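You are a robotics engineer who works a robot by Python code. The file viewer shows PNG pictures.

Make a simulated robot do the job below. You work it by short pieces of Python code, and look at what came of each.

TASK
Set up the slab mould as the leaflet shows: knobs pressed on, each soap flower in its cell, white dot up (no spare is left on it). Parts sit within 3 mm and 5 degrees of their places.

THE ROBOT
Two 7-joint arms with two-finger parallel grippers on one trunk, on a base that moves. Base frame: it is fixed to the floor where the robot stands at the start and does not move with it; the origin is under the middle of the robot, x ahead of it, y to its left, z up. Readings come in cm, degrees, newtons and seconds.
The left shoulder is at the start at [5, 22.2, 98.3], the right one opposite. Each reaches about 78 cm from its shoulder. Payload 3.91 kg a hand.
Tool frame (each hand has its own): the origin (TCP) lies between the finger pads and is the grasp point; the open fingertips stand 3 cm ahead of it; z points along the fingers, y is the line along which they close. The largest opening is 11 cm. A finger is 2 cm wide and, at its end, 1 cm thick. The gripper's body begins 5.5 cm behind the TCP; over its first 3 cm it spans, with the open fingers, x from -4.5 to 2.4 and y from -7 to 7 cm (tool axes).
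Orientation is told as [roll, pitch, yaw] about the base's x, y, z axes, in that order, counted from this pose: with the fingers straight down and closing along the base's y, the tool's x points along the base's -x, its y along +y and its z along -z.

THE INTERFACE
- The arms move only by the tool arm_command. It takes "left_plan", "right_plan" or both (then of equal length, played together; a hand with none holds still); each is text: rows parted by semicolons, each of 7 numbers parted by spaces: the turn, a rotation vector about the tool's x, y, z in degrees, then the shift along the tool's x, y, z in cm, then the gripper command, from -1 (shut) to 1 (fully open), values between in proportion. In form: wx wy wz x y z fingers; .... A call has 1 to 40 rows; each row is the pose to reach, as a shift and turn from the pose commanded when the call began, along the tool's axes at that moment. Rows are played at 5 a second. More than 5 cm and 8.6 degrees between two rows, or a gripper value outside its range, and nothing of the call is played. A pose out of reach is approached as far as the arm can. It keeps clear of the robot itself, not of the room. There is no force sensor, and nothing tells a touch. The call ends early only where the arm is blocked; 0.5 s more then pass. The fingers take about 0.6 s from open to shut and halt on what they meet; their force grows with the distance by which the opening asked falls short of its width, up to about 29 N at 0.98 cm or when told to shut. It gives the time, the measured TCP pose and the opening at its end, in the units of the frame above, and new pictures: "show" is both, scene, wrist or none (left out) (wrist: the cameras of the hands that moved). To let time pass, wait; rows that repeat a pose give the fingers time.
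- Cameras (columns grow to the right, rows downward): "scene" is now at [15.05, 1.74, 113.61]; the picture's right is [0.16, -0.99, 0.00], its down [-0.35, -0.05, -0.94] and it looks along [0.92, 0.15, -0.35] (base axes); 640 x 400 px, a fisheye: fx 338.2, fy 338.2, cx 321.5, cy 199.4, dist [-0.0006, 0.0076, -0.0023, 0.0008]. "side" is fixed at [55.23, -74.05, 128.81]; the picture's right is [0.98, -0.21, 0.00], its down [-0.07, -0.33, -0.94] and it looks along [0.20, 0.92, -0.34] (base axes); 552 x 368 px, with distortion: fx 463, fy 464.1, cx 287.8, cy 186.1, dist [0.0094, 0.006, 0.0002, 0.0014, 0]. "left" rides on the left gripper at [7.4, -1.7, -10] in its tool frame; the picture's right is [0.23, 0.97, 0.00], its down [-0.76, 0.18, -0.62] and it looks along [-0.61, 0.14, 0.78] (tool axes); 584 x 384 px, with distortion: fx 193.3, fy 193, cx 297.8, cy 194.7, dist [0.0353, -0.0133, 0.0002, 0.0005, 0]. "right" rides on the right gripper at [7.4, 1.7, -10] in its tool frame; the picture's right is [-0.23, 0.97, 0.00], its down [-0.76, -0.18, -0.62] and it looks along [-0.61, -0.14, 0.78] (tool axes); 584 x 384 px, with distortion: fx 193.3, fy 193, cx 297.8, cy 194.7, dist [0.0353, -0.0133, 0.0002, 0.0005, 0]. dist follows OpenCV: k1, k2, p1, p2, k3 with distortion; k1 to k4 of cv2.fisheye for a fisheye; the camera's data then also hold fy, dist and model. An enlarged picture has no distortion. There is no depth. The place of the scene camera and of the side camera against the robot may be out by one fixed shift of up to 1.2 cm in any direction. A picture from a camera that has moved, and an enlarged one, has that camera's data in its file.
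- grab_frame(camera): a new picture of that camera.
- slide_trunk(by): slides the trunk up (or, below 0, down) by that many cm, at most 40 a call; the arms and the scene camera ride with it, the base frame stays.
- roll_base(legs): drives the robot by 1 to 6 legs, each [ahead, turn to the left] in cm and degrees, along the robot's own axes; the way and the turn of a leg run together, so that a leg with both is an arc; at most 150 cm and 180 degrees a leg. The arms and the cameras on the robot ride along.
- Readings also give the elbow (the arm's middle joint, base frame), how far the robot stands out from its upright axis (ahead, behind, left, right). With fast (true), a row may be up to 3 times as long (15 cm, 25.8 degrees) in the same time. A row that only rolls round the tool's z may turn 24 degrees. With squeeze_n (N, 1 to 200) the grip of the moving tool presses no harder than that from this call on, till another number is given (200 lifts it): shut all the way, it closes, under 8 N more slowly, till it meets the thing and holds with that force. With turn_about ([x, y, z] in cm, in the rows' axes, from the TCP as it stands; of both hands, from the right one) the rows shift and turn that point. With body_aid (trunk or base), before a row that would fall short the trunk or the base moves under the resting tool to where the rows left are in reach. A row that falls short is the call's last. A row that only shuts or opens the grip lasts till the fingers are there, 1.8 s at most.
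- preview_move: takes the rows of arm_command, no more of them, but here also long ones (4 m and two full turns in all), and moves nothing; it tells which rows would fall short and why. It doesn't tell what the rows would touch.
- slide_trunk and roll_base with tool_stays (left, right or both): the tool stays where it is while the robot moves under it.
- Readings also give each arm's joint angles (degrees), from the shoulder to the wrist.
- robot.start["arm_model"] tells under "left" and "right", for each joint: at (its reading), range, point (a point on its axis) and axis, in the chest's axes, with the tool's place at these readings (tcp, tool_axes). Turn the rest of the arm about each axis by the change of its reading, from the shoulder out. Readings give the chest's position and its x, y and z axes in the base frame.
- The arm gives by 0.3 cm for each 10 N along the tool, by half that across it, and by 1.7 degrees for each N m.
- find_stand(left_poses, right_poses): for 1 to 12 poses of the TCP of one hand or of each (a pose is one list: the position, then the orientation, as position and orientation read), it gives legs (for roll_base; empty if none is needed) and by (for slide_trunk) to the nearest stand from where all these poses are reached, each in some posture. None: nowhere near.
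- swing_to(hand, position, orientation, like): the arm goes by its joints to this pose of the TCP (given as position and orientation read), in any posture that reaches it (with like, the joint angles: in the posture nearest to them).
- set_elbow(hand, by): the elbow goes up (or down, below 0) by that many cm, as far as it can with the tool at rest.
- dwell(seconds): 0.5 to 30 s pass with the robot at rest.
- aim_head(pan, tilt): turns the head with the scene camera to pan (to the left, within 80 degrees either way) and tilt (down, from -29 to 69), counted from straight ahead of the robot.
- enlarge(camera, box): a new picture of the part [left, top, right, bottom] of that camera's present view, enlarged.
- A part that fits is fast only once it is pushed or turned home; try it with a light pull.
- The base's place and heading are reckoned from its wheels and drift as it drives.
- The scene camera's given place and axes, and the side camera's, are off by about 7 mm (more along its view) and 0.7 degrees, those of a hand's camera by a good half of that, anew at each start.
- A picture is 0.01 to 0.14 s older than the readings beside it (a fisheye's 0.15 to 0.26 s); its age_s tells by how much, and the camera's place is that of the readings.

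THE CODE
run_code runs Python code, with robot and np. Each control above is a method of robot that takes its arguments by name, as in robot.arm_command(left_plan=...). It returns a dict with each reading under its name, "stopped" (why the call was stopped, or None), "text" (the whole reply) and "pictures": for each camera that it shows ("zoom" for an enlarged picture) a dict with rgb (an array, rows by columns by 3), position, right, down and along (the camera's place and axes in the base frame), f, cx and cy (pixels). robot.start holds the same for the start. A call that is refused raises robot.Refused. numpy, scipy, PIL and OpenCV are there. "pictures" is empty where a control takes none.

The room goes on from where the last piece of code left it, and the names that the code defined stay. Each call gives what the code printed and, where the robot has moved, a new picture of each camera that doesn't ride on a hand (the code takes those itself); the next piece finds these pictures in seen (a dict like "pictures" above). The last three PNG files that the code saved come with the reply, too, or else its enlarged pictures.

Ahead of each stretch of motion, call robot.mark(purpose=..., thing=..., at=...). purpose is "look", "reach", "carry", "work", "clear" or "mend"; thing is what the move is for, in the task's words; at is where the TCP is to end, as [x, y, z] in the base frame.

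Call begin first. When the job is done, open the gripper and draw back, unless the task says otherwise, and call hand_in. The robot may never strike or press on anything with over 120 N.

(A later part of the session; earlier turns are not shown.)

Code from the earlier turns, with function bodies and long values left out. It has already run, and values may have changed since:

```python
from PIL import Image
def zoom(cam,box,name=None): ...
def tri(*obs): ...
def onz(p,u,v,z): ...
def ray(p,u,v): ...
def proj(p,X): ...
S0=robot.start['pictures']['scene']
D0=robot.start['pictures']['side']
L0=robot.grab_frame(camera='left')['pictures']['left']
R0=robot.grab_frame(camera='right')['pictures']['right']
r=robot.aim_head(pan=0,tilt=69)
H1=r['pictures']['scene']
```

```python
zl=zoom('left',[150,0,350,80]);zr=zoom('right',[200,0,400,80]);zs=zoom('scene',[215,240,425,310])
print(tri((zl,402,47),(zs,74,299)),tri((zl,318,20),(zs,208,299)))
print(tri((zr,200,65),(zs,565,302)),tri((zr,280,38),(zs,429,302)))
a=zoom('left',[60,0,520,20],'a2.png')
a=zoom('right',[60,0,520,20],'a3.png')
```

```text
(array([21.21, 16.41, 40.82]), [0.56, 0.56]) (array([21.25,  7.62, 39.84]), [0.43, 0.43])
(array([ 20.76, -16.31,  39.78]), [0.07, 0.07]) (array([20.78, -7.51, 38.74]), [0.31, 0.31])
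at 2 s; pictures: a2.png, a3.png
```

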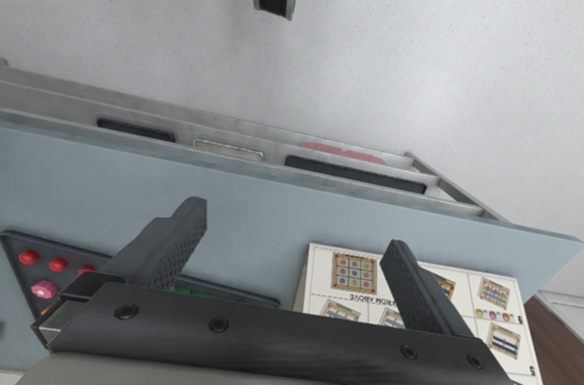

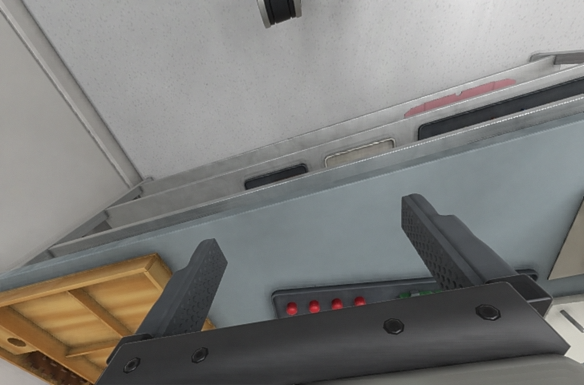

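```python
from scipy.spatial.transform import Rotation as Rot
from scipy.optimize import least_squares
AM=robot.start['arm_model']
R0T=np.array([[-1,0,0],[0,1,0],[0,0,-1.]])
def rpy2R(o): return Rot.from_euler('xyz',o,degrees=True).as_matrix()@R0T
def R2rpy(R): return Rot.from_matrix(R@R0T.T).as_euler('xyz',degrees=True)
def Rz(a): return Rot.from_euler('z',a,degrees=True).as_matrix()
def rod(a,t):
    K=np.array([[0,-a[2],a[1]],[a[2],0,-a[0]],[-a[1],a[0],0]]);return np.eye(3)+np.sin(t)*K+(1-np.cos(t))*K@K
ARM={h:dict(at=np.array(AM[h]['at']),pt=np.array(AM[h]['point']),ax=np.array([np.array(a)/np.linalg.norm(a) for a in AM[h]['axis']]),tcp=np.array(AM[h]['tcp']),R=np.array(AM[h]['tool_axes']).T,rng=np.array(AM[h]['range'])) for h in ('left','right')}
def fk(h,q):
    A=ARM[h];R=np.eye(3);t=np.zeros(3);pts=[];axs=[]
    for i in range(7):
        pts.append(R@A['pt'][i]+t);axs.append(R@A['ax'][i])
        Ri=rod(A['ax'][i],np.radians(q[i]-A['at'][i]));ti=A['pt'][i]-Ri@A['pt'][i]
        t=R@ti+t;R=R@Ri
    return R@A['tcp']+t,R@A['R'],np.array(pts),np.array(axs)
def ik(h,p,R,q0,w=0.002,margin=2,elbow_w=0):
    A=ARM[h];q0=np.clip(np.array(q0,float),A['rng'][:,0]+margin+.01,A['rng'][:,1]-margin-.01)
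    def f(q):
        P,Q,pts,_=fk(h,q)
        return np.r_[P-p,20*Rot.from_matrix(Q@R.T).as_rotvec(),w*(q-q0),elbow_w*(pts[3][2]-40)]
    s=least_squares(f,q0,bounds=(A['rng'][:,0]+margin,A['rng'][:,1]-margin))
    return s.x,np.linalg.norm(s.fun[:6])
def tochest(st,p,R):
    Q=Rz(st[2]);return Q.T@(np.array(p,float)-[st[0],st[1],st[3]]),Q.T@R
def toworld(st,p): return np.array(p)@Rz(st[2]).T+[st[0],st[1],st[3]]
print(fk('left',np.zeros(7))[:3]);print(fk('right',np.zeros(7))[:3])
rng=np.random.default_rng(0)
def allik(h,st,p,rpy,n=25):
    pc,Rc=tochest(st,p,rpy2R(rpy));out=[]
    for k in range(n):
        q0=rng.uniform(ARM[h]['rng'][:,0],ARM[h]['rng'][:,1])
        q,e=ik(h,pc,Rc,q0,w=0.0005,elbow_w=0.01)
        if e<0.15 and not any(np.abs(q-o).max()<15 for o in out): out.append(q)
    return out
for h,st in (('left',(21,12,-88.4,115)),('right',(21,2,91.6,115))):
  for p,o in (([88.3,8.4,92],[0,0,-97]),([88.3,8.4,92],[0,0,83]),([100,6,92],[0,0,-97])):
    print(h,p,o)
    for q in allik(h,st,p,o,12): print('  ',q.round(0),toworld(st,fk(h,q)[2][3]))
```

```text
(array([  4.97,  22.22, -77.56]), array([[-1., -0., -0.],
       [-0.,  1., -0.],
       [ 0., -0., -1.]]), array([[  5.  ,  15.78,   0.  ],
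       [  5.  ,  22.22,   0.  ],
       [  5.  ,  22.22,  -8.94],
       [  7.  ,  22.22, -29.76],
       [  4.99,  22.22, -38.97],
       [  4.98,  22.22, -58.56],
       [  4.98,  22.22, -64.06]]))
(array([  5.01, -22.23, -77.57]), array([[-1., -0.,  0.],
       [-0.,  1., -0.],
       [-0., -0., -1.]]), array([[  5.  , -15.78,   0.  ],
       [  5.  , -22.22,   0.  ],
       [  5.  , -22.22,  -8.93],
       [  6.99, -22.22, -29.76],
       [  4.99, -22.22, -38.98],
       [  4.99, -22.22, -58.57],
       [  5.  , -22.23, -64.07]]))
left [88.3, 8.4, 92] [0, 0, -97]
   [ 166.   52.   93.   87. -162.  -42. -111.] [ 68.14   4.17 131.23]
   [ -64.   46.   83.   87. -109.  101.  124.] [ 65.56  25.53 106.29]
   [168.  52.  92.  87.  15.  41.  71.] [ 68.14   4.75 131.34]
   [ -14.  128.  -87.   87. -162.  -42. -111.] [ 68.14   4.18 131.23]
   [ -64.   46.   83.   87.   71. -101.  -56.] [ 65.56  25.53 106.29]
   [ 12. 128. -91.  87. 162. -42. -85.] [ 68.    11.92 131.23]
left [88.3, 8.4, 92] [0, 0, 83]
   [ 168.   52.   92.   87.   15.   41. -109.] [ 68.14   4.75 131.34]
   [  6. 128. -90.  87.  -9.  41. -92.] [ 68.06   9.94 131.54]
   [ 166.   52.   93.   87. -162.  -42.   69.] [ 68.14   4.18 131.23]
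left [100, 6, 92] [0, 0, -97]
   [168.  75. 103.  37.  -1.  67.  85.] [ 72.68   6.85 120.35]
   [ -64.   74.   74.   37. -101.   89.  103.] [ 72.29  14.03 111.64]
   [ -7. 104. -78.  37.  -5.  67.  86.] [ 72.7    7.39 120.32]
   [ 148.   74.  106.   37. -162.  -68. -101.] [ 72.6    4.66 120.03]
right [88.3, 8.4, 92] [0, 0, -97]
   [ 14. 128. -93.  87. 162. -42. 110.] [ 67.97   4.18 131.07]
   [ -1. 127. -91.  86.   3.  41. -84.] [ 67.93   8.67 131.46]
   [168.  53.  91.  86.  17.  42. -94.] [ 67.84  11.76 131.1 ]
   [ -13.  127.  -89.   86. -162.  -42.   86.] [ 67.83  11.93 131.07]
right [88.3, 8.4, 92] [0, 0, 83]
   [  7. 127. -92.  86.  -9.  41. 104.] [ 67.96   6.1  131.37]
   [168.  53.  91.  86.  17.  42.  86.] [ 67.84  11.76 131.1 ]
   [ -13.  127.  -89.   87. -162.  -42.  -94.] [ 67.83  11.92 131.07]
   [ -64.   45.   84.   86.   71. -101.  -41.] [ 66.    -9.31 106.19]
   [ 14. 128. -93.  87. 162. -42. -70.] [ 67.96   4.17 131.07]
   [ 167.   53.   91.   87. -162.  -42.  -94.] [ 67.83  11.92 131.07]
right [100, 6, 92] [0, 0, -97]
   [168.  78.  82.  35.  21.  69. -91.] [ 72.54   9.1  119.4 ]
   [  22.  104. -105.   35.   -8.   68.  -82.] [ 72.47   5.92 119.75]
   [-64.  68.  82.  35.  71. -92. 112.] [ 71.69   0.34 110.77]
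   [ 168.   78.   82.   35. -159.  -69.   89.] [ 72.54   9.1  119.42]
   [  -8.  103.  -99.   35. -162.  -69.   90.] [ 72.53   8.78 119.52]
   [ -64.   68.   82.   35. -109.   92.  -68.] [ 71.7    0.36 110.78]
at 2 s; pictures: none, as the robot has not moved
```

```python
w1=zoom('side',[320,0,440,80],'a1.png')
w2=zoom('side',[320,125,440,205],'a2.png')
Image.fromarray(S0['rgb'][0:120,340:500]).resize((960,720),Image.LANCZOS).save('a3.png')
print('switch',tri((S0,120,72),(D0,340,46)))
print('rail',tri((S0,408,40),(D0,366,31)),tri((S0,408,40),(D0,547,42)))
```

```text
switch (array([109.21,  86.92, 120.14]), [0.44, 0.44])
rail (array([ 83.05,  -4.34, 124.33]), [2.67, 2.67]) (array([112.18,  -7.17, 125.11]), [0.03, 0.03])
at 2 s; pictures: a1.png, a2.png, a3.png
```

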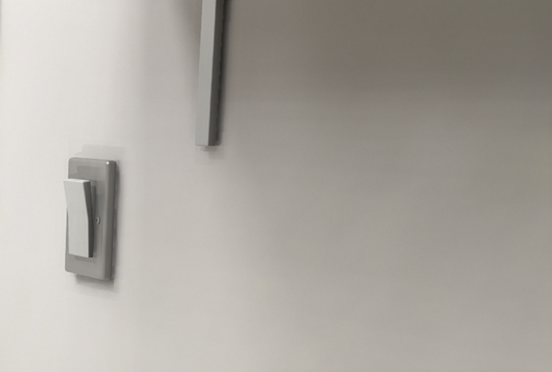

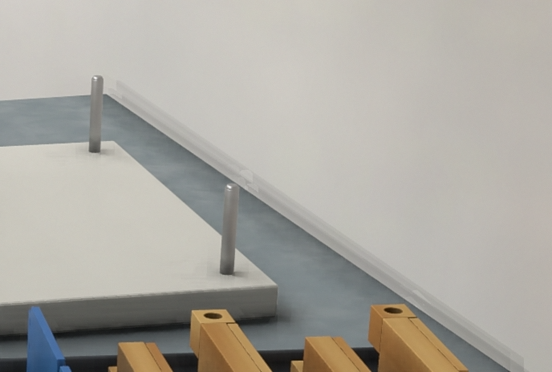

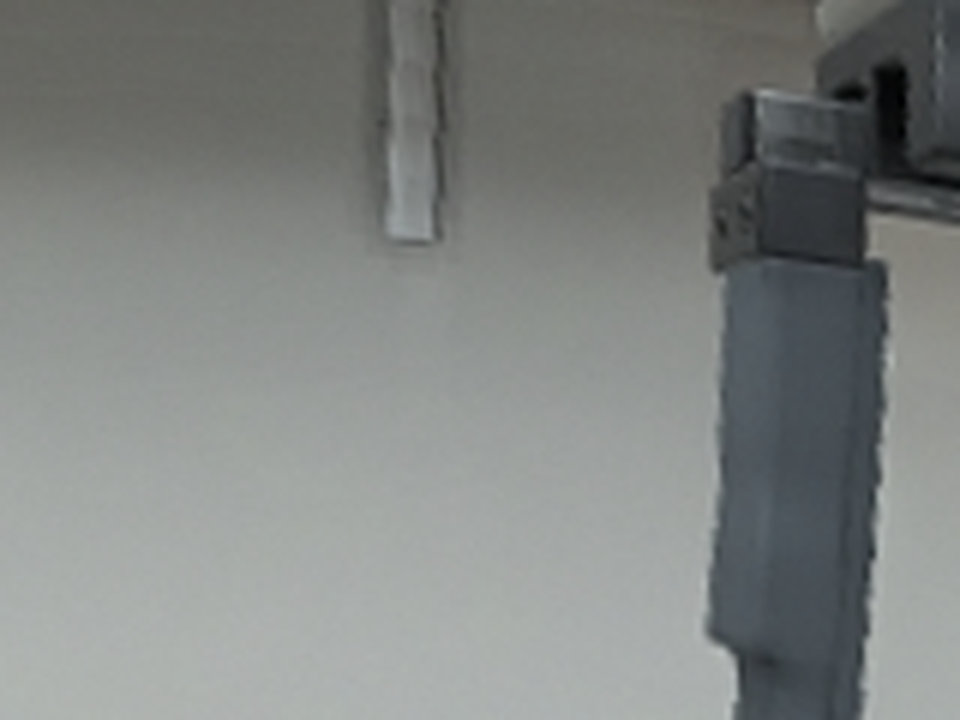

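```python
robot.mark(purpose='reach',thing='first short wall',at=[38.4,23.1,134])
r=robot.slide_trunk(by=20)
r=robot.aim_head(pan=15,tilt=18)
print(r['text'])
S1=r['pictures']['scene']
Image.fromarray(S1['rgb']).resize((1280,800),Image.LANCZOS).save('a1.png')
```

```text
clock: 6.1
left_position: [38.53, 23.08, 133.87]
left_orientation: [0.0, -0.1, 0.1]
left_opening: 10.97
left_joint angles: [149.9, 36.9, -112.8, 77.7, 132.8, -115.2, 40.8]
left_elbow: [18.22, 38.89, 139.47]
right_position: [38.65, -11.44, 131.86]
right_orientation: [0.1, -0.1, -0.1]
right_opening: 10.98
right_joint angles: [133.7, 25.1, -89.5, 77.7, -52.7, 115.2, -118.5]
right_elbow: [25.36, -33.04, 137.59]
trunk travel left (down, up): [-42.5, 5.7]
robot x, y, heading: [-0.07, -0.04, 0.2]
stands out: [43.3, 29.3, 45.8, 39.3]
chest position: [-0.05, 0.0, 118.23]
chest axes: [[1.0, 0.0, 0.0], [0.0, 1.0, 0.0], [0.0, 0.0, 1.0]]
head pan, tilt: [15.0, 18.1]
at 6 s; pictures: scene, side, a1.png
```

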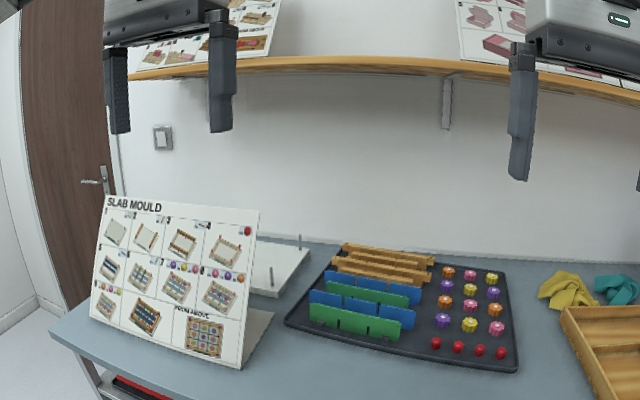

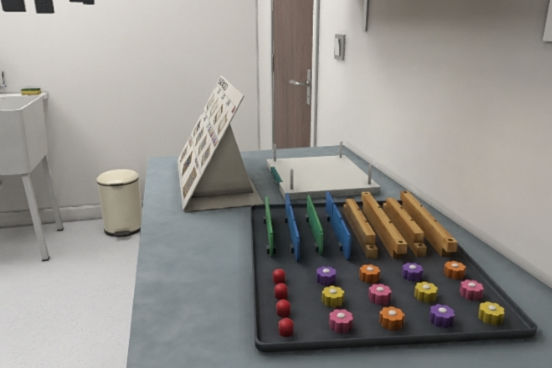

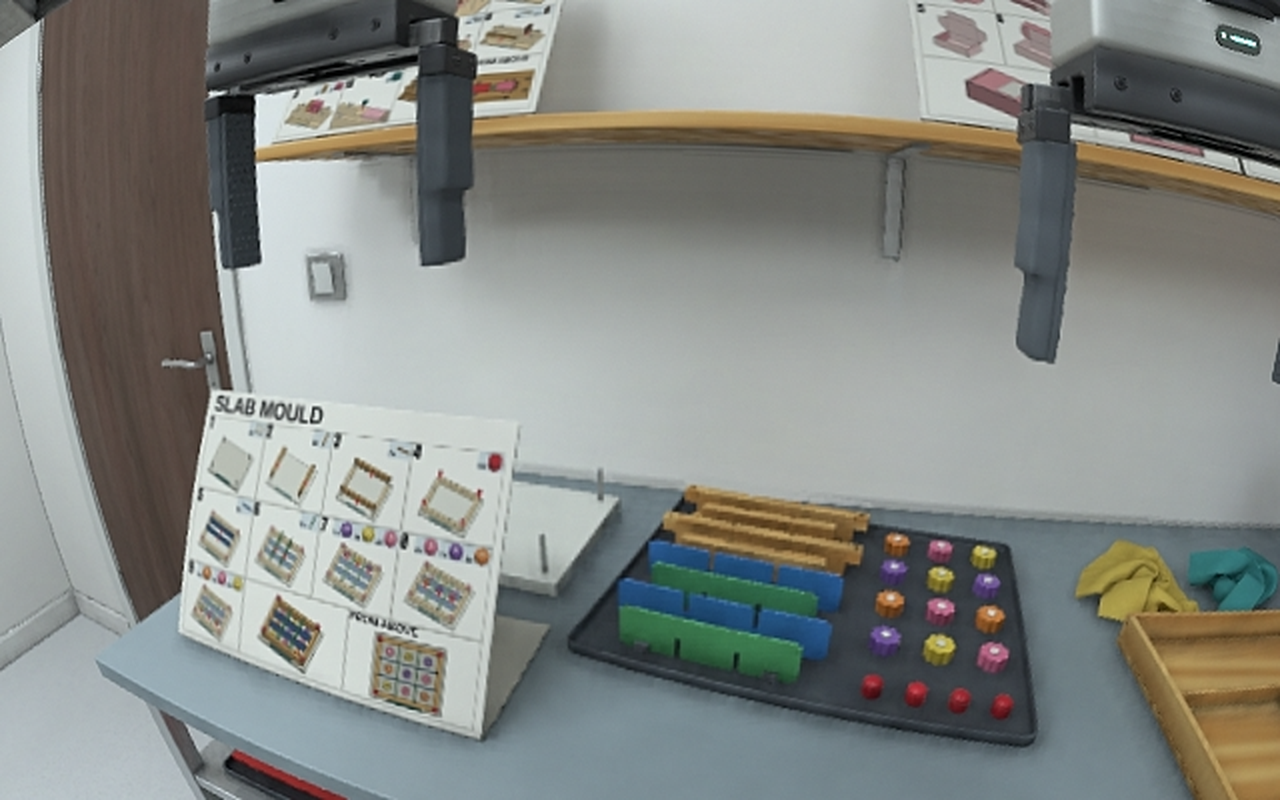

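```python
o,d=ray(S1,446,77);P=o+d*(112.3-o[0])/d[0];print('bracket top',P)
for uv in [(400,67),(300,66),(500,74),(140,80)]: print('shelf front',onz(S1,*uv,P[2]))
t1=zoom('scene',[85,190,270,375],'a1.png')
t2=zoom('scene',[295,230,445,350],'a2.png')
t3=zoom('scene',[415,255,525,370],'a3.png')
```

```text
bracket top [112.3   -6.65 139.84]
shelf front [ 86.21   5.45 139.84]
shelf front [ 83.82  26.11 139.84]
shelf front [ 84.33 -15.07 139.84]
shelf front [ 78.27  66.56 139.84]
at 6 s; pictures: a1.png, a2.png, a3.png
```

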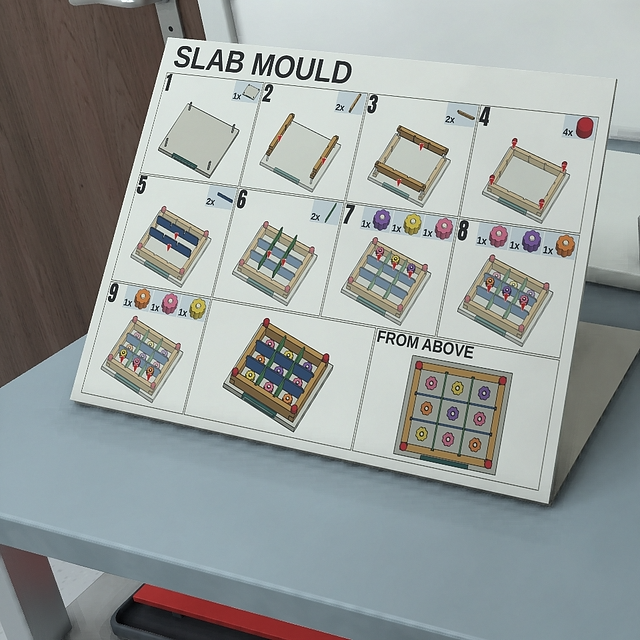

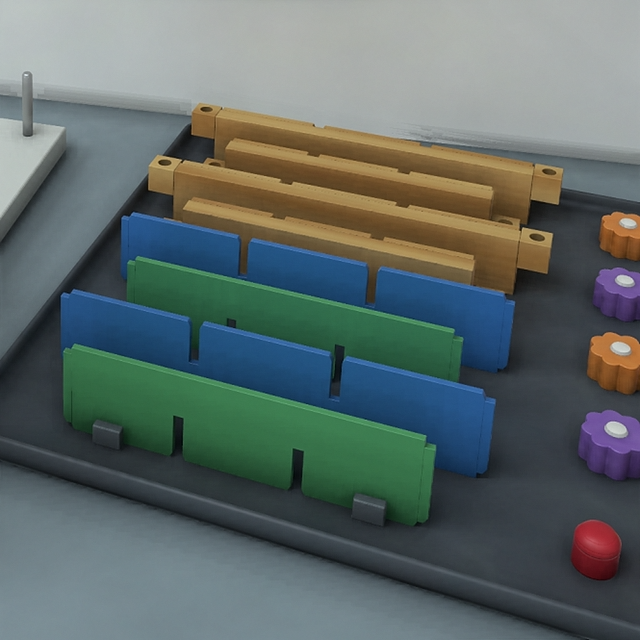

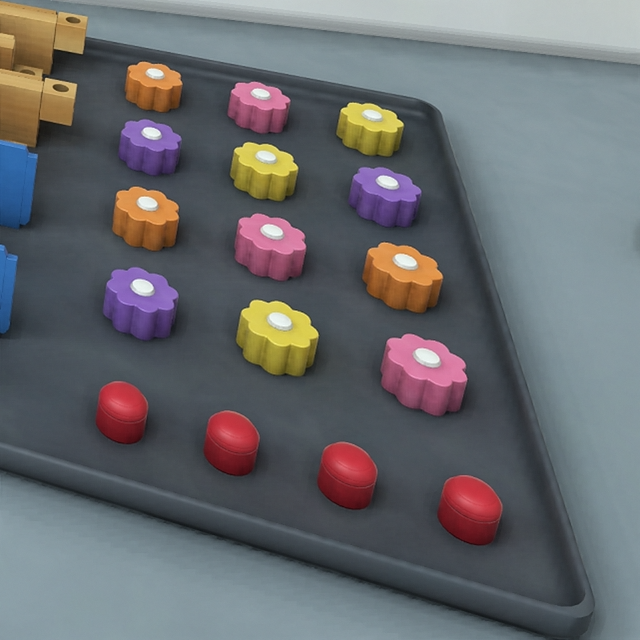

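```python
from scipy.spatial.transform import Slerp
ST={'r':r,'g':{'left':1.0,'right':1.0}}
def keep(r):
    if 'left_position' in r: ST['r']=r
    return r
def pose(h='left'):
    r=ST['r'];return np.array(r[h+'_position'],float),rpy2R(r[h+'_orientation'])
def show(r=None):
    r=r or ST['r']
    print('t',r['clock'],'stop',r['stopped'],'| L',r['left_position'],r['left_orientation'],'open',r['left_opening'],'\n  q',r['left_joint angles'],'elbow',r['left_elbow'],'base',r['robot x, y, heading'],'chest z',r['chest position'][2])
def gval(w): return float(np.clip(w/11*2-1,-1,1))
def rows_text(P0,R0,seq):
    out=[]
    for P,R,g in seq:
        w=Rot.from_matrix(R0.T@R).as_rotvec(degrees=True);s=R0.T@(P-P0)
        out.append(' '.join('%.3f'%v for v in (*w,*s,g)))
    return ';'.join(out)
def path(P0,R0,g0,wps,v=3.5,w=7.0,blend=True):
    # wps: list of (P,R,g); one eased, corner-rounded path through them
    Ps=[np.array(P0,float)];Rs=[R0];gs=[g0]
    for P,R,g in wps:
        Ps.append(Ps[-1] if P is None else np.array(P,float));Rs.append(Rs[-1] if R is None else R);gs.append(gs[-1] if g is None else g)
    seg=[max(np.linalg.norm(Ps[i+1]-Ps[i])/v,np.degrees(Rot.from_matrix(Rs[i].T@Rs[i+1]).magnitude())/w,1e-3) for i in range(len(wps))]
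    cum=np.r_[0,np.cumsum(seg)];T=cum[-1]
    n=int(np.ceil(T))+(2 if T>1.5 else 1 if T>0.3 else 0)
    vel=np.ones(n)
    if n>=4: vel[0]=vel[-1]=0.4; vel[1]=vel[-2]=0.85
    s=np.cumsum(vel)/vel.sum()*T
    if (np.diff(np.r_[0,s])>1.15).any(): s=np.linspace(0,T,n+1)[1:]
    sl=Slerp(cum,Rot.from_matrix(np.array(Rs)));Ps=np.array(Ps)
    return [(np.array([np.interp(t,cum,Ps[:,k]) for k in range(3)]),sl(min(t,T)).as_matrix(),float(np.interp(t,cum,gs))) for t in s]
def go(wps,h='left',v=3.5,w=7.0,pre=False,quiet=False,**kw):
    P0,R0=pose(h);seq=path(P0,R0,ST['g'][h],wps,v,w)
    txt=rows_text(P0,R0,seq)
    if pre: return robot.preview_move(**{h+'_plan':txt})
    r=keep(robot.arm_command(**{h+'_plan':txt},**kw));ST['g'][h]=seq[-1][2]
    if not quiet: show(r)
    return r
def O(yaw,lean=0,side=0):
    # lean: about the tool's y; side: about the tool's x
    return rpy2R([0,0,yaw])@Rot.from_euler('y',lean,degrees=True).as_matrix()@Rot.from_euler('x',side,degrees=True).as_matrix()
def save(p,name,s=2):
    im=Image.fromarray(p['rgb']);im.resize((int(im.width*s),int(im.height*s)),Image.LANCZOS).save(name)
P,R=pose()
robot.mark(purpose='look',thing='room between the base and the table',at=list(P))
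r=go([(None,O(-80),None)],show='wrist')
L1=r['pictures']['left'];save(L1,'a1.png')
```

```text
t 9.3 stop None | L [38.57, 23.07, 133.92] [-0.3, -0.1, -80.5] open 10.97 
  q [149.9, 36.7, -113.0, 77.2, 133.0, -115.4, -39.7] elbow [18.25, 38.56, 139.43] base [-0.07, -0.04, 0.2] chest z 118.2
at 9 s; pictures: scene, side, a1.png
```

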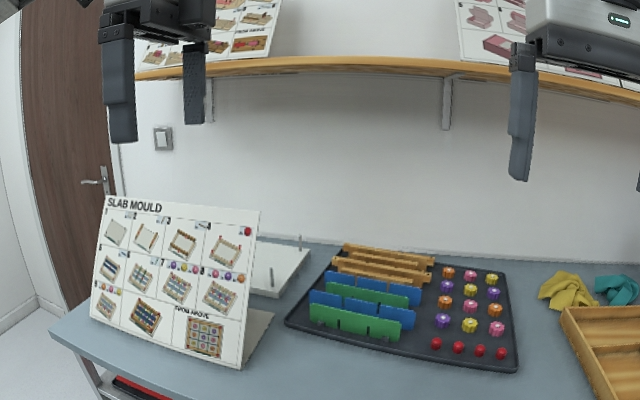

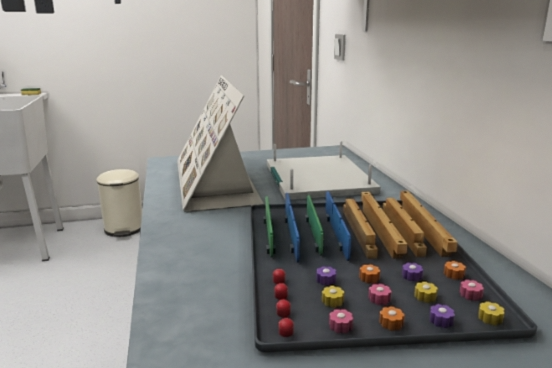

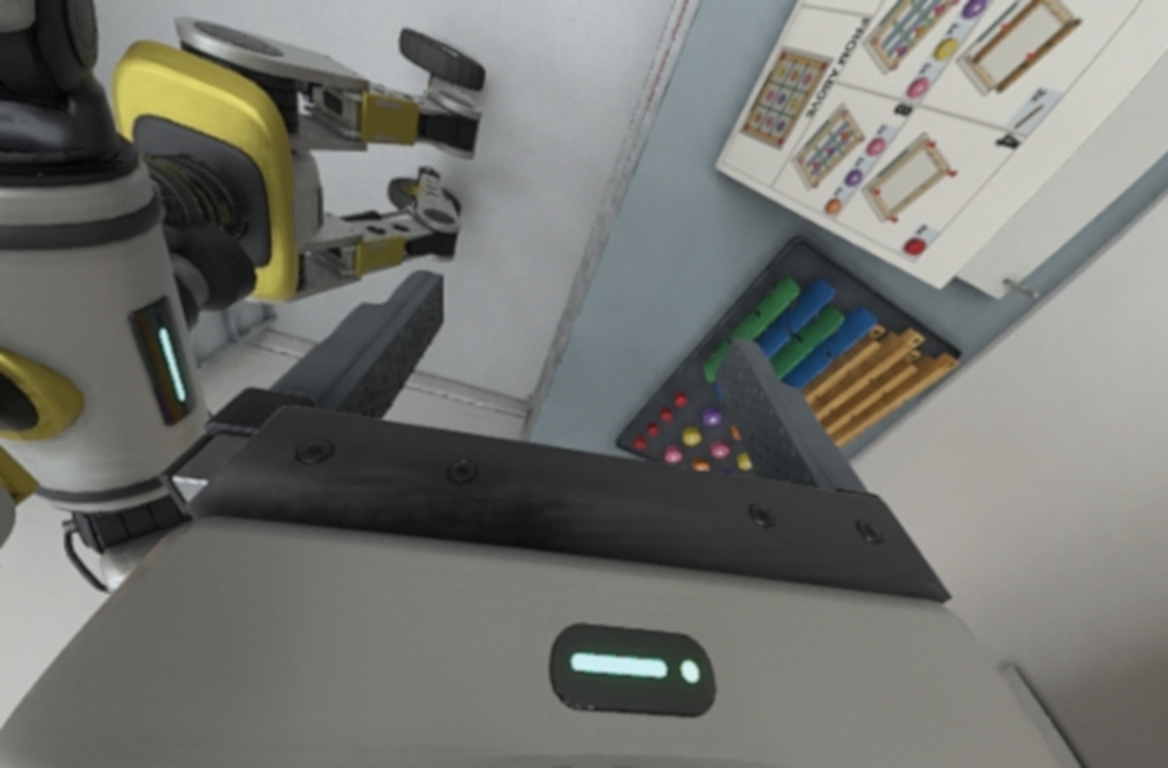

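```python
zb=zoom('left',[50,0,260,160],'a1.png')
zb2=zoom('left',[170,0,270,130],'a2.png')
print({k:v for k,v in zb.items() if k!='rgb'})
for uv in [(200,17),(242,38),(220,22),(196,92)]: print(uv,[onz(L1,*uv,z) for z in (0,10,20)])
for uv in [(88,10),(130,15),(185,42)]: print(uv,[onz(L1,*uv,z) for z in (60,70,80,90)])
for uv in [(70,21),(135,48),(143,148)]: print('yellow',uv,[onz(L1,*uv,z) for z in (80,90,100)])
```

```text
{'position': array([ 35.55,  30.16, 143.92]), 'right': array([ 0.92,  0.39, -0.01]), 'down': array([ 0.31, -0.72,  0.62]), 'along': array([ 0.24, -0.58, -0.78]), 'f': 460.8, 'cx': 632.5, 'cy': 466.2, 'age_s': 0.022}
(200, 17) [array([-17.71,  17.31,   0.  ]), array([-14.01,  18.2 ,  10.  ]), array([-10.31,  19.1 ,  20.  ])]
(242, 38) [array([ 5.23, 17.5 ,  0.  ]), array([ 7.33, 18.38, 10.  ]), array([ 9.44, 19.26, 20.  ])]
(220, 22) [array([-7.39, 19.5 ,  0.  ]), array([-4.4 , 20.24, 10.  ]), array([-1.42, 20.98, 20.  ])]
(196, 92) [array([-16.85, -21.91,   0.  ]), array([-13.21, -18.29,  10.  ]), array([ -9.57, -14.67,  20.  ])]
(88, 10) [array([-28.38,  10.95,  60.  ]), array([-20.76,  13.24,  70.  ]), array([-13.14,  15.53,  80.  ]), array([-5.52, 17.82, 90.  ])]
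(130, 15) [array([-16.02,  14.59,  60.  ]), array([-9.87, 16.44, 70.  ]), array([-3.73, 18.3 , 80.  ]), array([ 2.42, 20.16, 90.  ])]
(185, 42) [array([ 0.42, 14.2 , 60.  ]), array([ 4.6, 16.1, 70. ]), array([ 8.79, 18.  , 80.  ]), array([12.98, 19.91, 90.  ])]
yellow (70, 21) [array([-17.79,  11.52,  80.  ]), array([-9.45, 14.44, 90.  ]), array([ -1.1 ,  17.35, 100.  ])]
yellow (135, 48) [array([-3.15, 11.59, 80.  ]), array([ 2.9, 14.5, 90. ]), array([  8.96,  17.4 , 100.  ])]
yellow (143, 148) [array([ -3.3 , -18.88,  80.  ]), array([  2.78, -11.21,  90.  ]), array([  8.86,  -3.54, 100.  ])]
at 9 s; pictures: a1.png, a2.png
```

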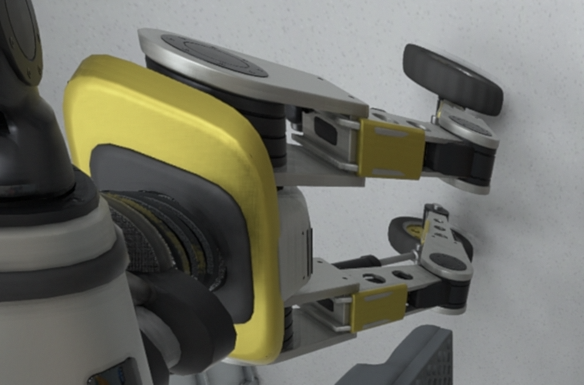

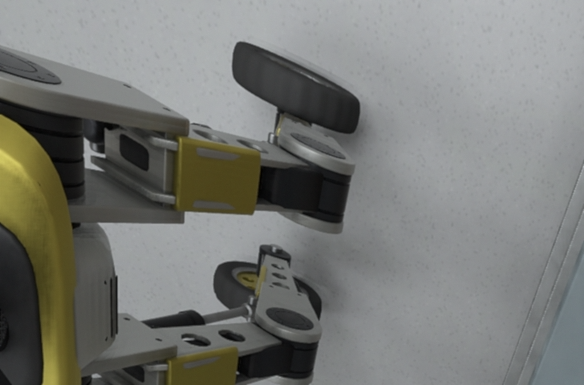

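```python
r_=go([([5,62,112],O(-10),None)],pre=True);print(r_.keys());print(r_['text'])
def swivel_ik(h,st,p,R,psi,sb,wb):
    pc,Rc=tochest(st,p,R);S=ARM[h]['pt'][1];W=pc-19.0*Rc[:,2];d=W-S;D=np.linalg.norm(d)
    a,b=29.83,28.87
    if D>a+b-0.02: return None
    u=d/D;t=(a*a-b*b+D*D)/(2*D);rr=np.sqrt(a*a-t*t)
    up=np.array([0,0,1.])-u*u[2];up/=np.linalg.norm(up);side=np.cross(up,u)*(1 if h=='left' else -1)
    n=np.cos(np.radians(psi))*up+np.sin(np.radians(psi))*side;E=S+t*u+rr*n
    # upper arm frame: z0=-(axis), x0=flexion direction
    ue=(E-S)/a;f=(W-E)-((W-E)@ue)*ue;f/=np.linalg.norm(f)
    al=np.arctan2(2,29.76);ax=np.cos(al)*ue-np.sin(al)*f;fx=np.sin(al)*ue+np.cos(al)*f
    Ru=np.c_[fx,np.cross(-ax,fx),-ax]
    e=Rot.from_matrix(Ru).as_euler('YXZ',degrees=True)
    if sb: e=np.array([e[0]+180,180-e[1],e[2]+180])
    A0=fk(h,np.zeros(7))[3];q=np.zeros(7)
    wrap=lambda x:(x+180)%360-180
    q[0]=wrap(e[0]*A0[0][1]);q[1]=wrap(e[1]*A0[1][0]);q[2]=wrap(e[2]*A0[2][2])
    q[3]=180-np.degrees(np.arccos((a*a+b*b-D*D)/(2*a*b)))+7.82
    Q=fk(h,q)[1]@R0T.T
    e=Rot.from_matrix(Q.T@Rc@R0T.T).as_euler('ZYZ',degrees=True)
    if wb: e=np.array([e[0]+180,-e[1],e[2]+180])
    q[4]=wrap(e[0]*A0[4][2]);q[5]=wrap(e[1]*A0[5][1]);q[6]=wrap(e[2]*A0[6][2])
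    return q,toworld(st,S),toworld(st,E),toworld(st,W)
print(fk('left',np.zeros(7))[3].round(2))
st=(23,31.4,-88.4,115)
o=swivel_ik('left',st,[88.3,8.4,92],O(83),20,1,0);print(o[0],o[2],toworld(st,fk('left',o[0])[0]))
o=swivel_ik('left',st,[88.3,8.4,92],O(83),20,1,1);print(o[0],o[2],toworld(st,fk('left',o[0])[0]))
```

```text
dict_keys(['stopped', 'text', 'left hand would fall short', 'pictures'])
left hand would fall short: row 5, 6, 7, 8, 9, 10, 11, 12, 13, 14, 15, 16, 17, 18 (row 5: joint 1, 6 at its end (1 is at the shoulder); short by 0.4 cm and 0.0 degrees; another posture of the arm reaches the last pose; with body_aid the robot looks for a place from which the rows are in reach)
[[ 0. -1.  0.]
 [ 1.  0.  0.]
 [-0.  0.  1.]
 [ 0. -1.  0.]
 [ 0.  0.  1.]
 [ 0. -1.  0.]
 [ 0.  0.  1.]]
[-15.21 123.77 -48.08  81.5  152.13 -46.82 124.55] [ 71.06  22.43 129.42] [88.3   8.39 92.  ]
[-15.21 123.77 -48.08  81.5  -27.87  46.82 -55.45] [ 71.06  22.43 129.42] [88.31  8.38 92.01]
at 9 s; pictures: scene, side
```

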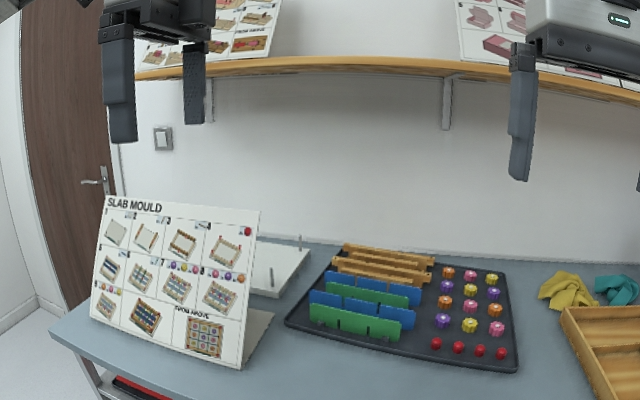

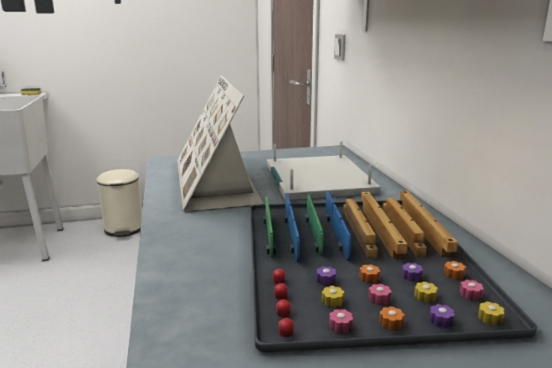

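```python
# leaflet as a point cloud (face + prop)
LF=[]
for a in np.linspace(0,1,22):
    for b in np.linspace(0,1,14):
        bot=np.array([52.76,28.27,87.1])*(1-a)+np.array([51.55,70.1,87.1])*a
        top=np.array([67.7,28.5,113])*(1-a)+np.array([66.4,70,113])*a
        LF.append(bot*(1-b)+top*b)
LF=np.array(LF)
def segd(A,B,X=LF):
    d=B-A;t=np.clip((X-A)@d/(d@d),0,1);return np.linalg.norm(X-(A+t[:,None]*d),axis=1).min()
def survey(st,p,R,wb=1,sb=1):
    res=[]
    for psi in range(-90,91,5):
        o=swivel_ik('left',st,p,R,psi,sb,wb)
        if o is None: return 'far'
        q,S,E,W=o;rg=ARM['left']['rng']
        m=np.minimum(q-rg[:,0],rg[:,1]-q).min()
        c=min(segd(S,E),segd(E,W),segd(W,np.array(p,float)))
        if m>3 and c>7.5: res.append((psi,c,E[2],q))
    if not res: return 'none'
    b=min(res,key=lambda x:abs(x[0]))
    return 'psi %d..%d  best c %.1f Ez %.0f q %s'%(res[0][0],res[-1][0],b[1],b[2],b[3].round(0))
T=[('w1',[88.3,8.4,91.5],83),('w3',[97.5,7.2,91.5],263),('w2',[92.9,7.6,91.5],263),('w4',[102.1,6.4,91.5],83),
('right',[90,32.3,93.4],178.5),('left',[90.4,57,93.4],178.5),('left hi',[90.4,57,100],178.5),('front',[80,45,93.4],268.5),('back',[100.4,44.2,93.4],268.5),('back hi',[100.4,44.2,98],268.5),
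('blue far',[93.6,44.4,95],268.5),('green0',[70,10.5,93],83),('knob',[66,-10,90],178),('knob4',[64,-25,90],178),('pinBL',[100.6,56.5,96],178),('pinFL',[80.2,57.3,96],178),('cell',[97,52,92],178)]
for st in [(23,31.4,-88.4,113),(23,31.4,-88.4,118),(22.8,45,-88.4,116),(23.7,15,-88.4,113)]:
    print(st)
    for n,p,y in T: print('  ',n,survey(st,p,O(y)))
```

```text
(23, 31.4, -88.4, 113)
   w1 psi -25..50  best c 15.0 Ez 129 q [-29. 134. -52.  82.  -0.  45. -74.]
   w3 psi -30..30  best c 10.7 Ez 121 q [-48. 119. -38.  44.  -0.  65. 104.]
   w2 psi -40..40  best c 13.1 Ez 126 q [-36. 127. -48.  65.  -0.  54. 105.]
   w4 far
   right psi -60..60  best c 14.0 Ez 132 q [  6. 133. -98.  88.  -0.  44.  -8.]
   left psi 5..35  best c 9.7 Ez 124 q [  50.  132. -142.   53.   -6.   62.  -33.]
   left hi psi -5..35  best c 11.9 Ez 127 q [  41.  134. -140.   52.   -0.   70.  -35.]
   front psi -70..-5  best c 10.1 Ez 135 q [  16.  143. -123.  104.    9.   36.   54.]
   back none
   back hi none
   blue far psi -50..55  best c 11.5 Ez 128 q [  25.  128. -121.   66.   -0.   58.   69.]
   green0 psi 25..60  best c 14.2 Ez 135 q [  1. 142. -49. 127. -50.  33. -19.]
   knob psi 25..70  best c 17.9 Ez 129 q [-41. 142.  -4.  95. -38.  43.  87.]
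   knob4 none
   pinBL far
   pinFL psi -5..-5  best c 10.9 Ez 132 q [  31.  143. -142.   84.    7.   50.  -47.]
   cell none
(23, 31.4, -88.4, 118)
   w1 psi -35..65  best c 16.8 Ez 131 q [-36. 128. -47.  80.  -0.  40. -74.]
   w3 psi -5..50  best c 12.3 Ez 122 q [-60. 115. -27.  41.  -0.  62. 104.]
   w2 psi -30..55  best c 15.0 Ez 128 q [-44. 123. -41.  64.  -0.  49. 105.]
   w4 far
   right psi -55..70  best c 16.0 Ez 134 q [  7. 126. -99.  87.  -0.  39.  -8.]
   left psi 15..50  best c 11.3 Ez 126 q [  62.  132. -142.   52.  -18.   59.  -27.]
   left hi psi 0..45  best c 14.7 Ez 130 q [  46.  131. -144.   53.   -0.   64.  -35.]
   front psi -65..10  best c 10.8 Ez 137 q [  25.  138. -126.  103.   -0.   29.   61.]
   back none
   back hi psi -5..45  best c 8.8 Ez 123 q [  49.  111. -141.   29.   -0.   74.   71.]
   blue far psi -70..65  best c 14.0 Ez 130 q [  31.  123. -125.   65.   -0.   52.   69.]
   green0 psi 10..65  best c 16.9 Ez 139 q [-18. 142. -47. 126. -36.  17. -31.]
   knob psi 20..60  best c 20.4 Ez 132 q [-51. 143.  -3.  93. -35.  35.  85.]
   knob4 none
   pinBL far
   pinFL psi 0..0  best c 11.5 Ez 134 q [  40.  142. -144.   84.   -0.   44.  -43.]
   cell none
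(22.8, 45, -88.4, 116)
   w1 psi -10..40  best c 10.8 Ez 124 q [-59. 133. -24.  53.  -0.  57. -60.]
   w3 far
   w2 none
   w4 far
   right psi -50..65  best c 14.9 Ez 132 q [-15. 129. -71.  85.  -0.  42.   9.]
   left psi -60..60  best c 14.0 Ez 131 q [  25.  128. -121.   77.   -0.   46.  -21.]
   left hi psi -70..40  best c 16.3 Ez 134 q [  20.  135. -117.   77.   -0.   54.  -21.]
   front psi -60..30  best c 10.8 Ez 137 q [  5. 140. -97. 114.  -0.  26.  81.]
   back psi -30..35  best c 8.6 Ez 124 q [  6. 109. -96.  46.  -0.  63.  85.]
   back hi psi -55..55  best c 10.4 Ez 126 q [  5. 114. -95.  47.  -0.  67.  85.]
   blue far psi -60..65  best c 14.0 Ez 131 q [  4. 125. -95.  76.  -0.  49.  84.]
   green0 psi 15..65  best c 14.0 Ez 135 q [-32. 144. -22. 104. -27.  34. -25.]
   knob none
   knob4 far
   pinBL none
   pinFL psi -70..0  best c 12.0 Ez 137 q [  19.  144. -120.  105.   -0.   35.  -27.]
   cell psi -45..45  best c 10.1 Ez 126 q [  24.  115. -116.   57.   -0.   55.  -14.]
(23.7, 15, -88.4, 113)
   w1 psi -55..60  best c 23.1 Ez 132 q [ -5. 134. -83.  95.  -0.  38. -94.]
   w3 psi -55..90  best c 21.1 Ez 126 q [-10. 119. -79.  65.  -0.  54.  87.]
   w2 psi -55..65  best c 22.2 Ez 129 q [ -7. 127. -81.  81.  -0.  45.  87.]
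   w4 psi -45..90  best c 20.0 Ez 120 q [-18. 109. -71.  41.  -0.  67. -93.]
   right psi -75..35  best c 13.5 Ez 129 q [  30.  133. -128.   75.   -0.   51.  -28.]
   left far
   left hi far
   front psi -90..-80  best c 9.4 Ez 116 q [ 49.  98. 139.  77.  83.  83.   4.]
   back far
   back hi far
   blue far none
   green0 none
   knob psi 20..90  best c 25.9 Ez 135 q [-16. 142. -33. 129. -53.  25.  92.]
   knob4 psi 25..70  best c 25.9 Ez 130 q [-39. 144.  -4. 102. -41.  40.  93.]
   pinBL far
   pinFL none
   cell far
at 9 s; pictures: none, as the robot has not moved
```

```python
qa=np.array(ST['r']['left_joint angles'])
st0=(0,0,0,118.2)
for p,yaw,psi in (([12,64,106],171.4,10),([25,60,108],171.4,30),([20,52,117],171.4,55),([30,48,119],171.4,60)):
  for wb in (1,0):
    o=swivel_ik('left',st0,p,O(yaw),psi,1,wb);qb=o[0];print(p,wb,qb.round(0),'elbow',o[2])
    for t in np.linspace(0,1,7)[1:-1]:
        P,R,pts,_=fk('left',qa+(qb-qa)*t);print('    ',toworld(st0,P).round(0),'elbow',toworld(st0,pts[3]).round(0),'z',R[:,2])
```

```text
[12, 64, 106] 1 [  2. 144. -76.  94. -13.  52. -80.] elbow [  4.66  41.24 141.18]
     [ 52.  33. 119.] elbow [ 21.  45. 129.] z [ 0.27 -0.15 -0.95]
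     [ 54.  48. 104.] elbow [ 16.  50. 120.] z [ 0.52  0.04 -0.85]
     [46. 63. 95.] elbow [  7.  52. 118.] z [ 0.64  0.33 -0.7 ]
     [34. 70. 96.] elbow [ -1.  51. 123.] z [ 0.71  0.39 -0.59]
     [ 23.  69. 100.] elbow [ -2.  47. 133.] z [ 0.61  0.19 -0.77]
[12, 64, 106] 0 [  2. 144. -76.  94. 167. -52. 100.] elbow [  4.66  41.24 141.18]
     [ 42.  27. 120.] elbow [ 21.  45. 129.] z [-0.23 -0.44 -0.87]
     [ 40.  33. 108.] elbow [ 16.  50. 120.] z [-0.21 -0.75 -0.62]
     [34. 40. 98.] elbow [  7.  52. 118.] z [ 0.01 -0.85 -0.53]
     [24. 49. 94.] elbow [ -1.  51. 123.] z [ 0.21 -0.72 -0.66]
     [15. 58. 97.] elbow [ -2.  47. 133.] z [ 0.2  -0.41 -0.89]
[25, 60, 108] 1 [  4. 138. -48.  92. -34.  61. -46.] elbow [  5.02  43.23 139.37]
     [ 53.  32. 122.] elbow [ 21.  45. 129.] z [ 0.38 -0.14 -0.91]
     [ 58.  47. 112.] elbow [ 17.  50. 120.] z [ 0.71  0.08 -0.7 ]
     [ 53.  62. 108.] elbow [  8.  52. 118.] z [ 0.85  0.34 -0.41]
     [ 45.  66. 109.] elbow [  1.  52. 122.] z [ 0.93  0.24 -0.27]
     [ 37.  62. 108.] elbow [ -1.  49. 131.] z [ 0.78 -0.05 -0.63]
[25, 60, 108] 0 [  4. 138. -48.  92. 146. -61. 134.] elbow [  5.02  43.23 139.37]
     [ 42.  27. 122.] elbow [ 21.  45. 129.] z [-0.18 -0.4  -0.9 ]
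     [ 42.  33. 112.] elbow [ 17.  50. 120.] z [-0.15 -0.68 -0.71]
     [ 37.  41. 103.] elbow [  8.  52. 118.] z [ 0.02 -0.76 -0.65]
     [ 30.  50. 100.] elbow [  1.  52. 122.] z [ 0.17 -0.63 -0.76]
     [ 25.  57. 103.] elbow [ -1.  49. 131.] z [ 0.15 -0.35 -0.93]
[20, 52, 117] 1 [ 32. 145. -42. 108. -47.  82. -29.] elbow [ -6.35  40.55 138.81]
     [ 53.  31. 127.] elbow [ 20.  45. 130.] z [ 0.52 -0.15 -0.84]
     [ 59.  46. 124.] elbow [ 15.  50. 122.] z [ 0.9   0.05 -0.43]
     [ 53.  57. 126.] elbow [  7.  52. 119.] z [0.98 0.18 0.03]
     [ 44.  56. 127.] elbow [ -2.  51. 121.] z [ 0.99 -0.11  0.13]
     [ 35.  50. 120.] elbow [ -7.  47. 129.] z [ 0.79 -0.37 -0.48]
[20, 52, 117] 0 [ 32. 145. -42. 108. 133. -82. 151.] elbow [ -6.35  40.55 138.81]
     [ 40.  28. 125.] elbow [ 20.  45. 130.] z [-0.13 -0.34 -0.93]
     [ 39.  34. 117.] elbow [ 15.  50. 122.] z [-0.12 -0.58 -0.81]
     [ 35.  40. 111.] elbow [  7.  52. 119.] z [ 0.   -0.67 -0.74]
     [ 28.  47. 109.] elbow [ -2.  51. 121.] z [ 0.13 -0.58 -0.8 ]
     [ 22.  51. 112.] elbow [ -7.  47. 129.] z [ 0.13 -0.34 -0.93]
[30, 48, 119] 1 [ 16. 132. -16.  99. -49.  88. -12.] elbow [  1.34  44.56 137.62]
     [ 54.  29. 128.] elbow [ 21.  45. 130.] z [ 0.55 -0.19 -0.81]
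     [ 61.  43. 127.] elbow [ 17.  49. 122.] z [ 0.94 -0.01 -0.35]
     [ 56.  54. 131.] elbow [ 10.  52. 118.] z [0.98 0.12 0.16]
     [ 48.  52. 132.] elbow [  2.  52. 121.] z [ 0.94 -0.25  0.24]
     [ 40.  46. 124.] elbow [ -1.  49. 129.] z [ 0.73 -0.51 -0.45]
[30, 48, 119] 0 [ 16. 132. -16.  99. 131. -88. 168.] elbow [  1.34  44.56 137.62]
     [ 41.  26. 126.] elbow [ 21.  45. 130.] z [-0.14 -0.34 -0.93]
     [ 40.  32. 118.] elbow [ 17.  49. 122.] z [-0.13 -0.59 -0.8 ]
     [ 37.  39. 114.] elbow [ 10.  52. 118.] z [-0.   -0.67 -0.74]
     [ 32.  46. 112.] elbow [  2.  52. 121.] z [ 0.11 -0.57 -0.81]
     [ 29.  49. 115.] elbow [ -1.  49. 129.] z [ 0.12 -0.32 -0.94]
at 9 s; pictures: none, as the robot has not moved
```

```python
robot.mark(purpose='reach',thing='first short wall',at=[47,-50,134])
r=keep(robot.roll_base(legs=[[11.3,0],[18.56,-88.6]]));show()
L2=robot.grab_frame(camera='left')['pictures']['left'];save(L2,'a1.png')
zb=zoom('left',[120,0,330,160],'a2.png')
```

```text
t 16.7 stop stopped in leg 2: the robot was blocked (the scanner: something stands in the base's way); the commanded pose is now the measured one | L [63.72, -13.21, 134.06] [-0.2, 0.1, -123.7] open 10.97 
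  q [149.9, 36.7, -112.8, 77.2, 133.0, -115.5, -39.5] elbow [59.72, 11.99, 139.67] base [20.24, -3.31, -43.7] chest z 118.14
at 17 s; pictures: scene, side, a1.png, a2.png
```

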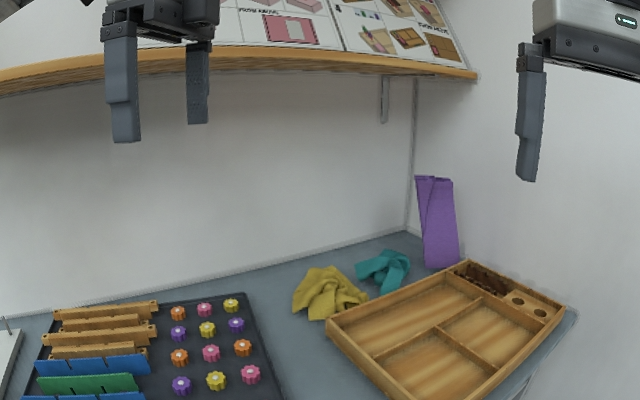

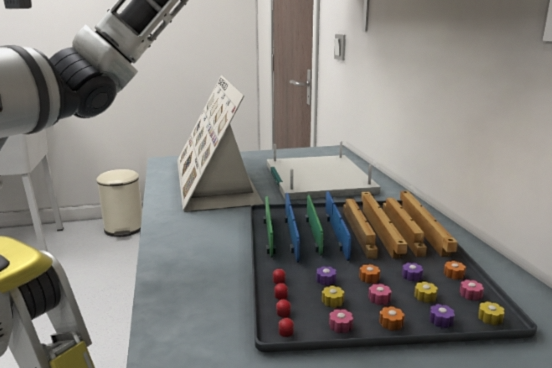

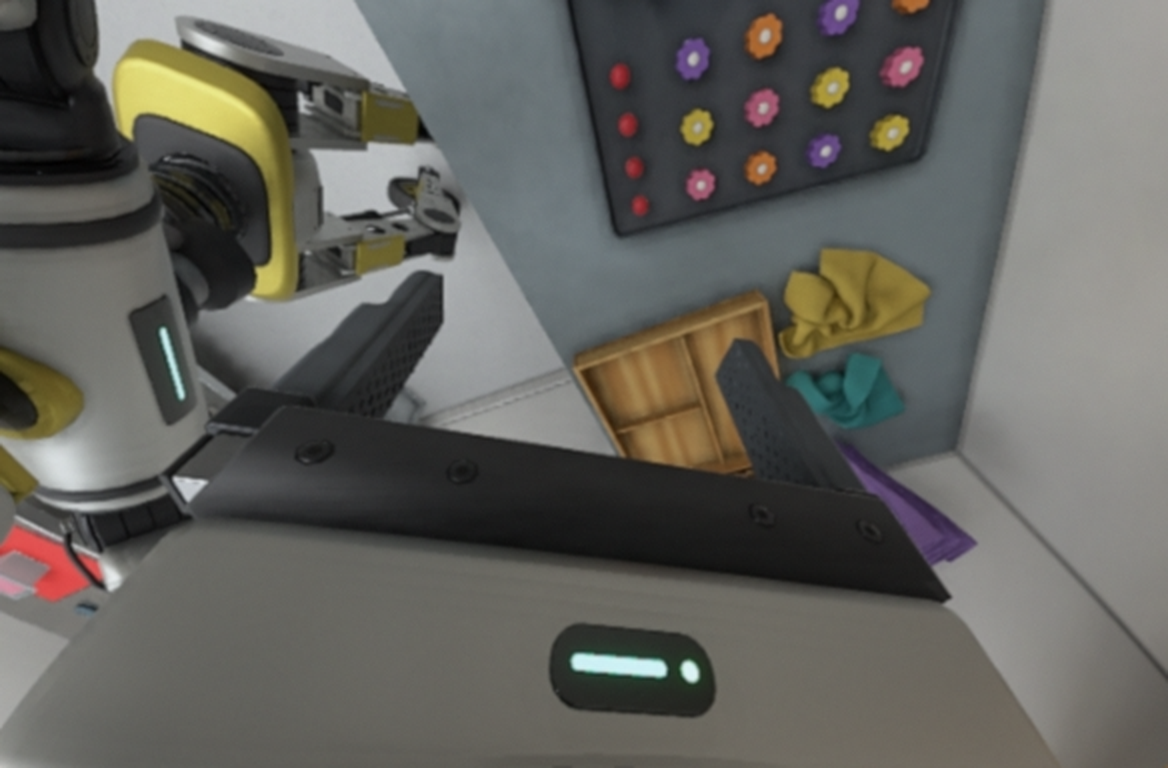

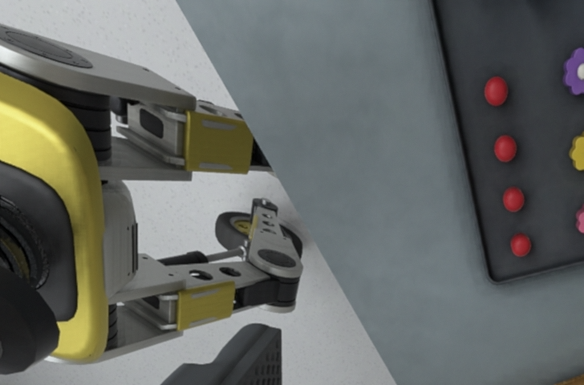

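```python
robot.mark(purpose='reach',thing='first short wall',at=[50,-38,134])
r=keep(robot.roll_base(legs=[[0,-37]]));show();print(r['stands out'])
L3=robot.grab_frame(camera='left')['pictures']['left'];save(L3,'a1.png')
```

```text
t 19.0 stop None | L [48.67, -37.75, 133.96] [-0.4, 0.1, -161.5] open 10.97 
  q [149.8, 36.7, -112.8, 77.2, 132.9, -115.5, -39.6] elbow [61.08, -15.6, 139.26] base [20.17, -3.37, -81.4] chest z 118.14
[45.5, 29.3, 45.8, 39.2]
at 19 s; pictures: scene, side, a1.png
```

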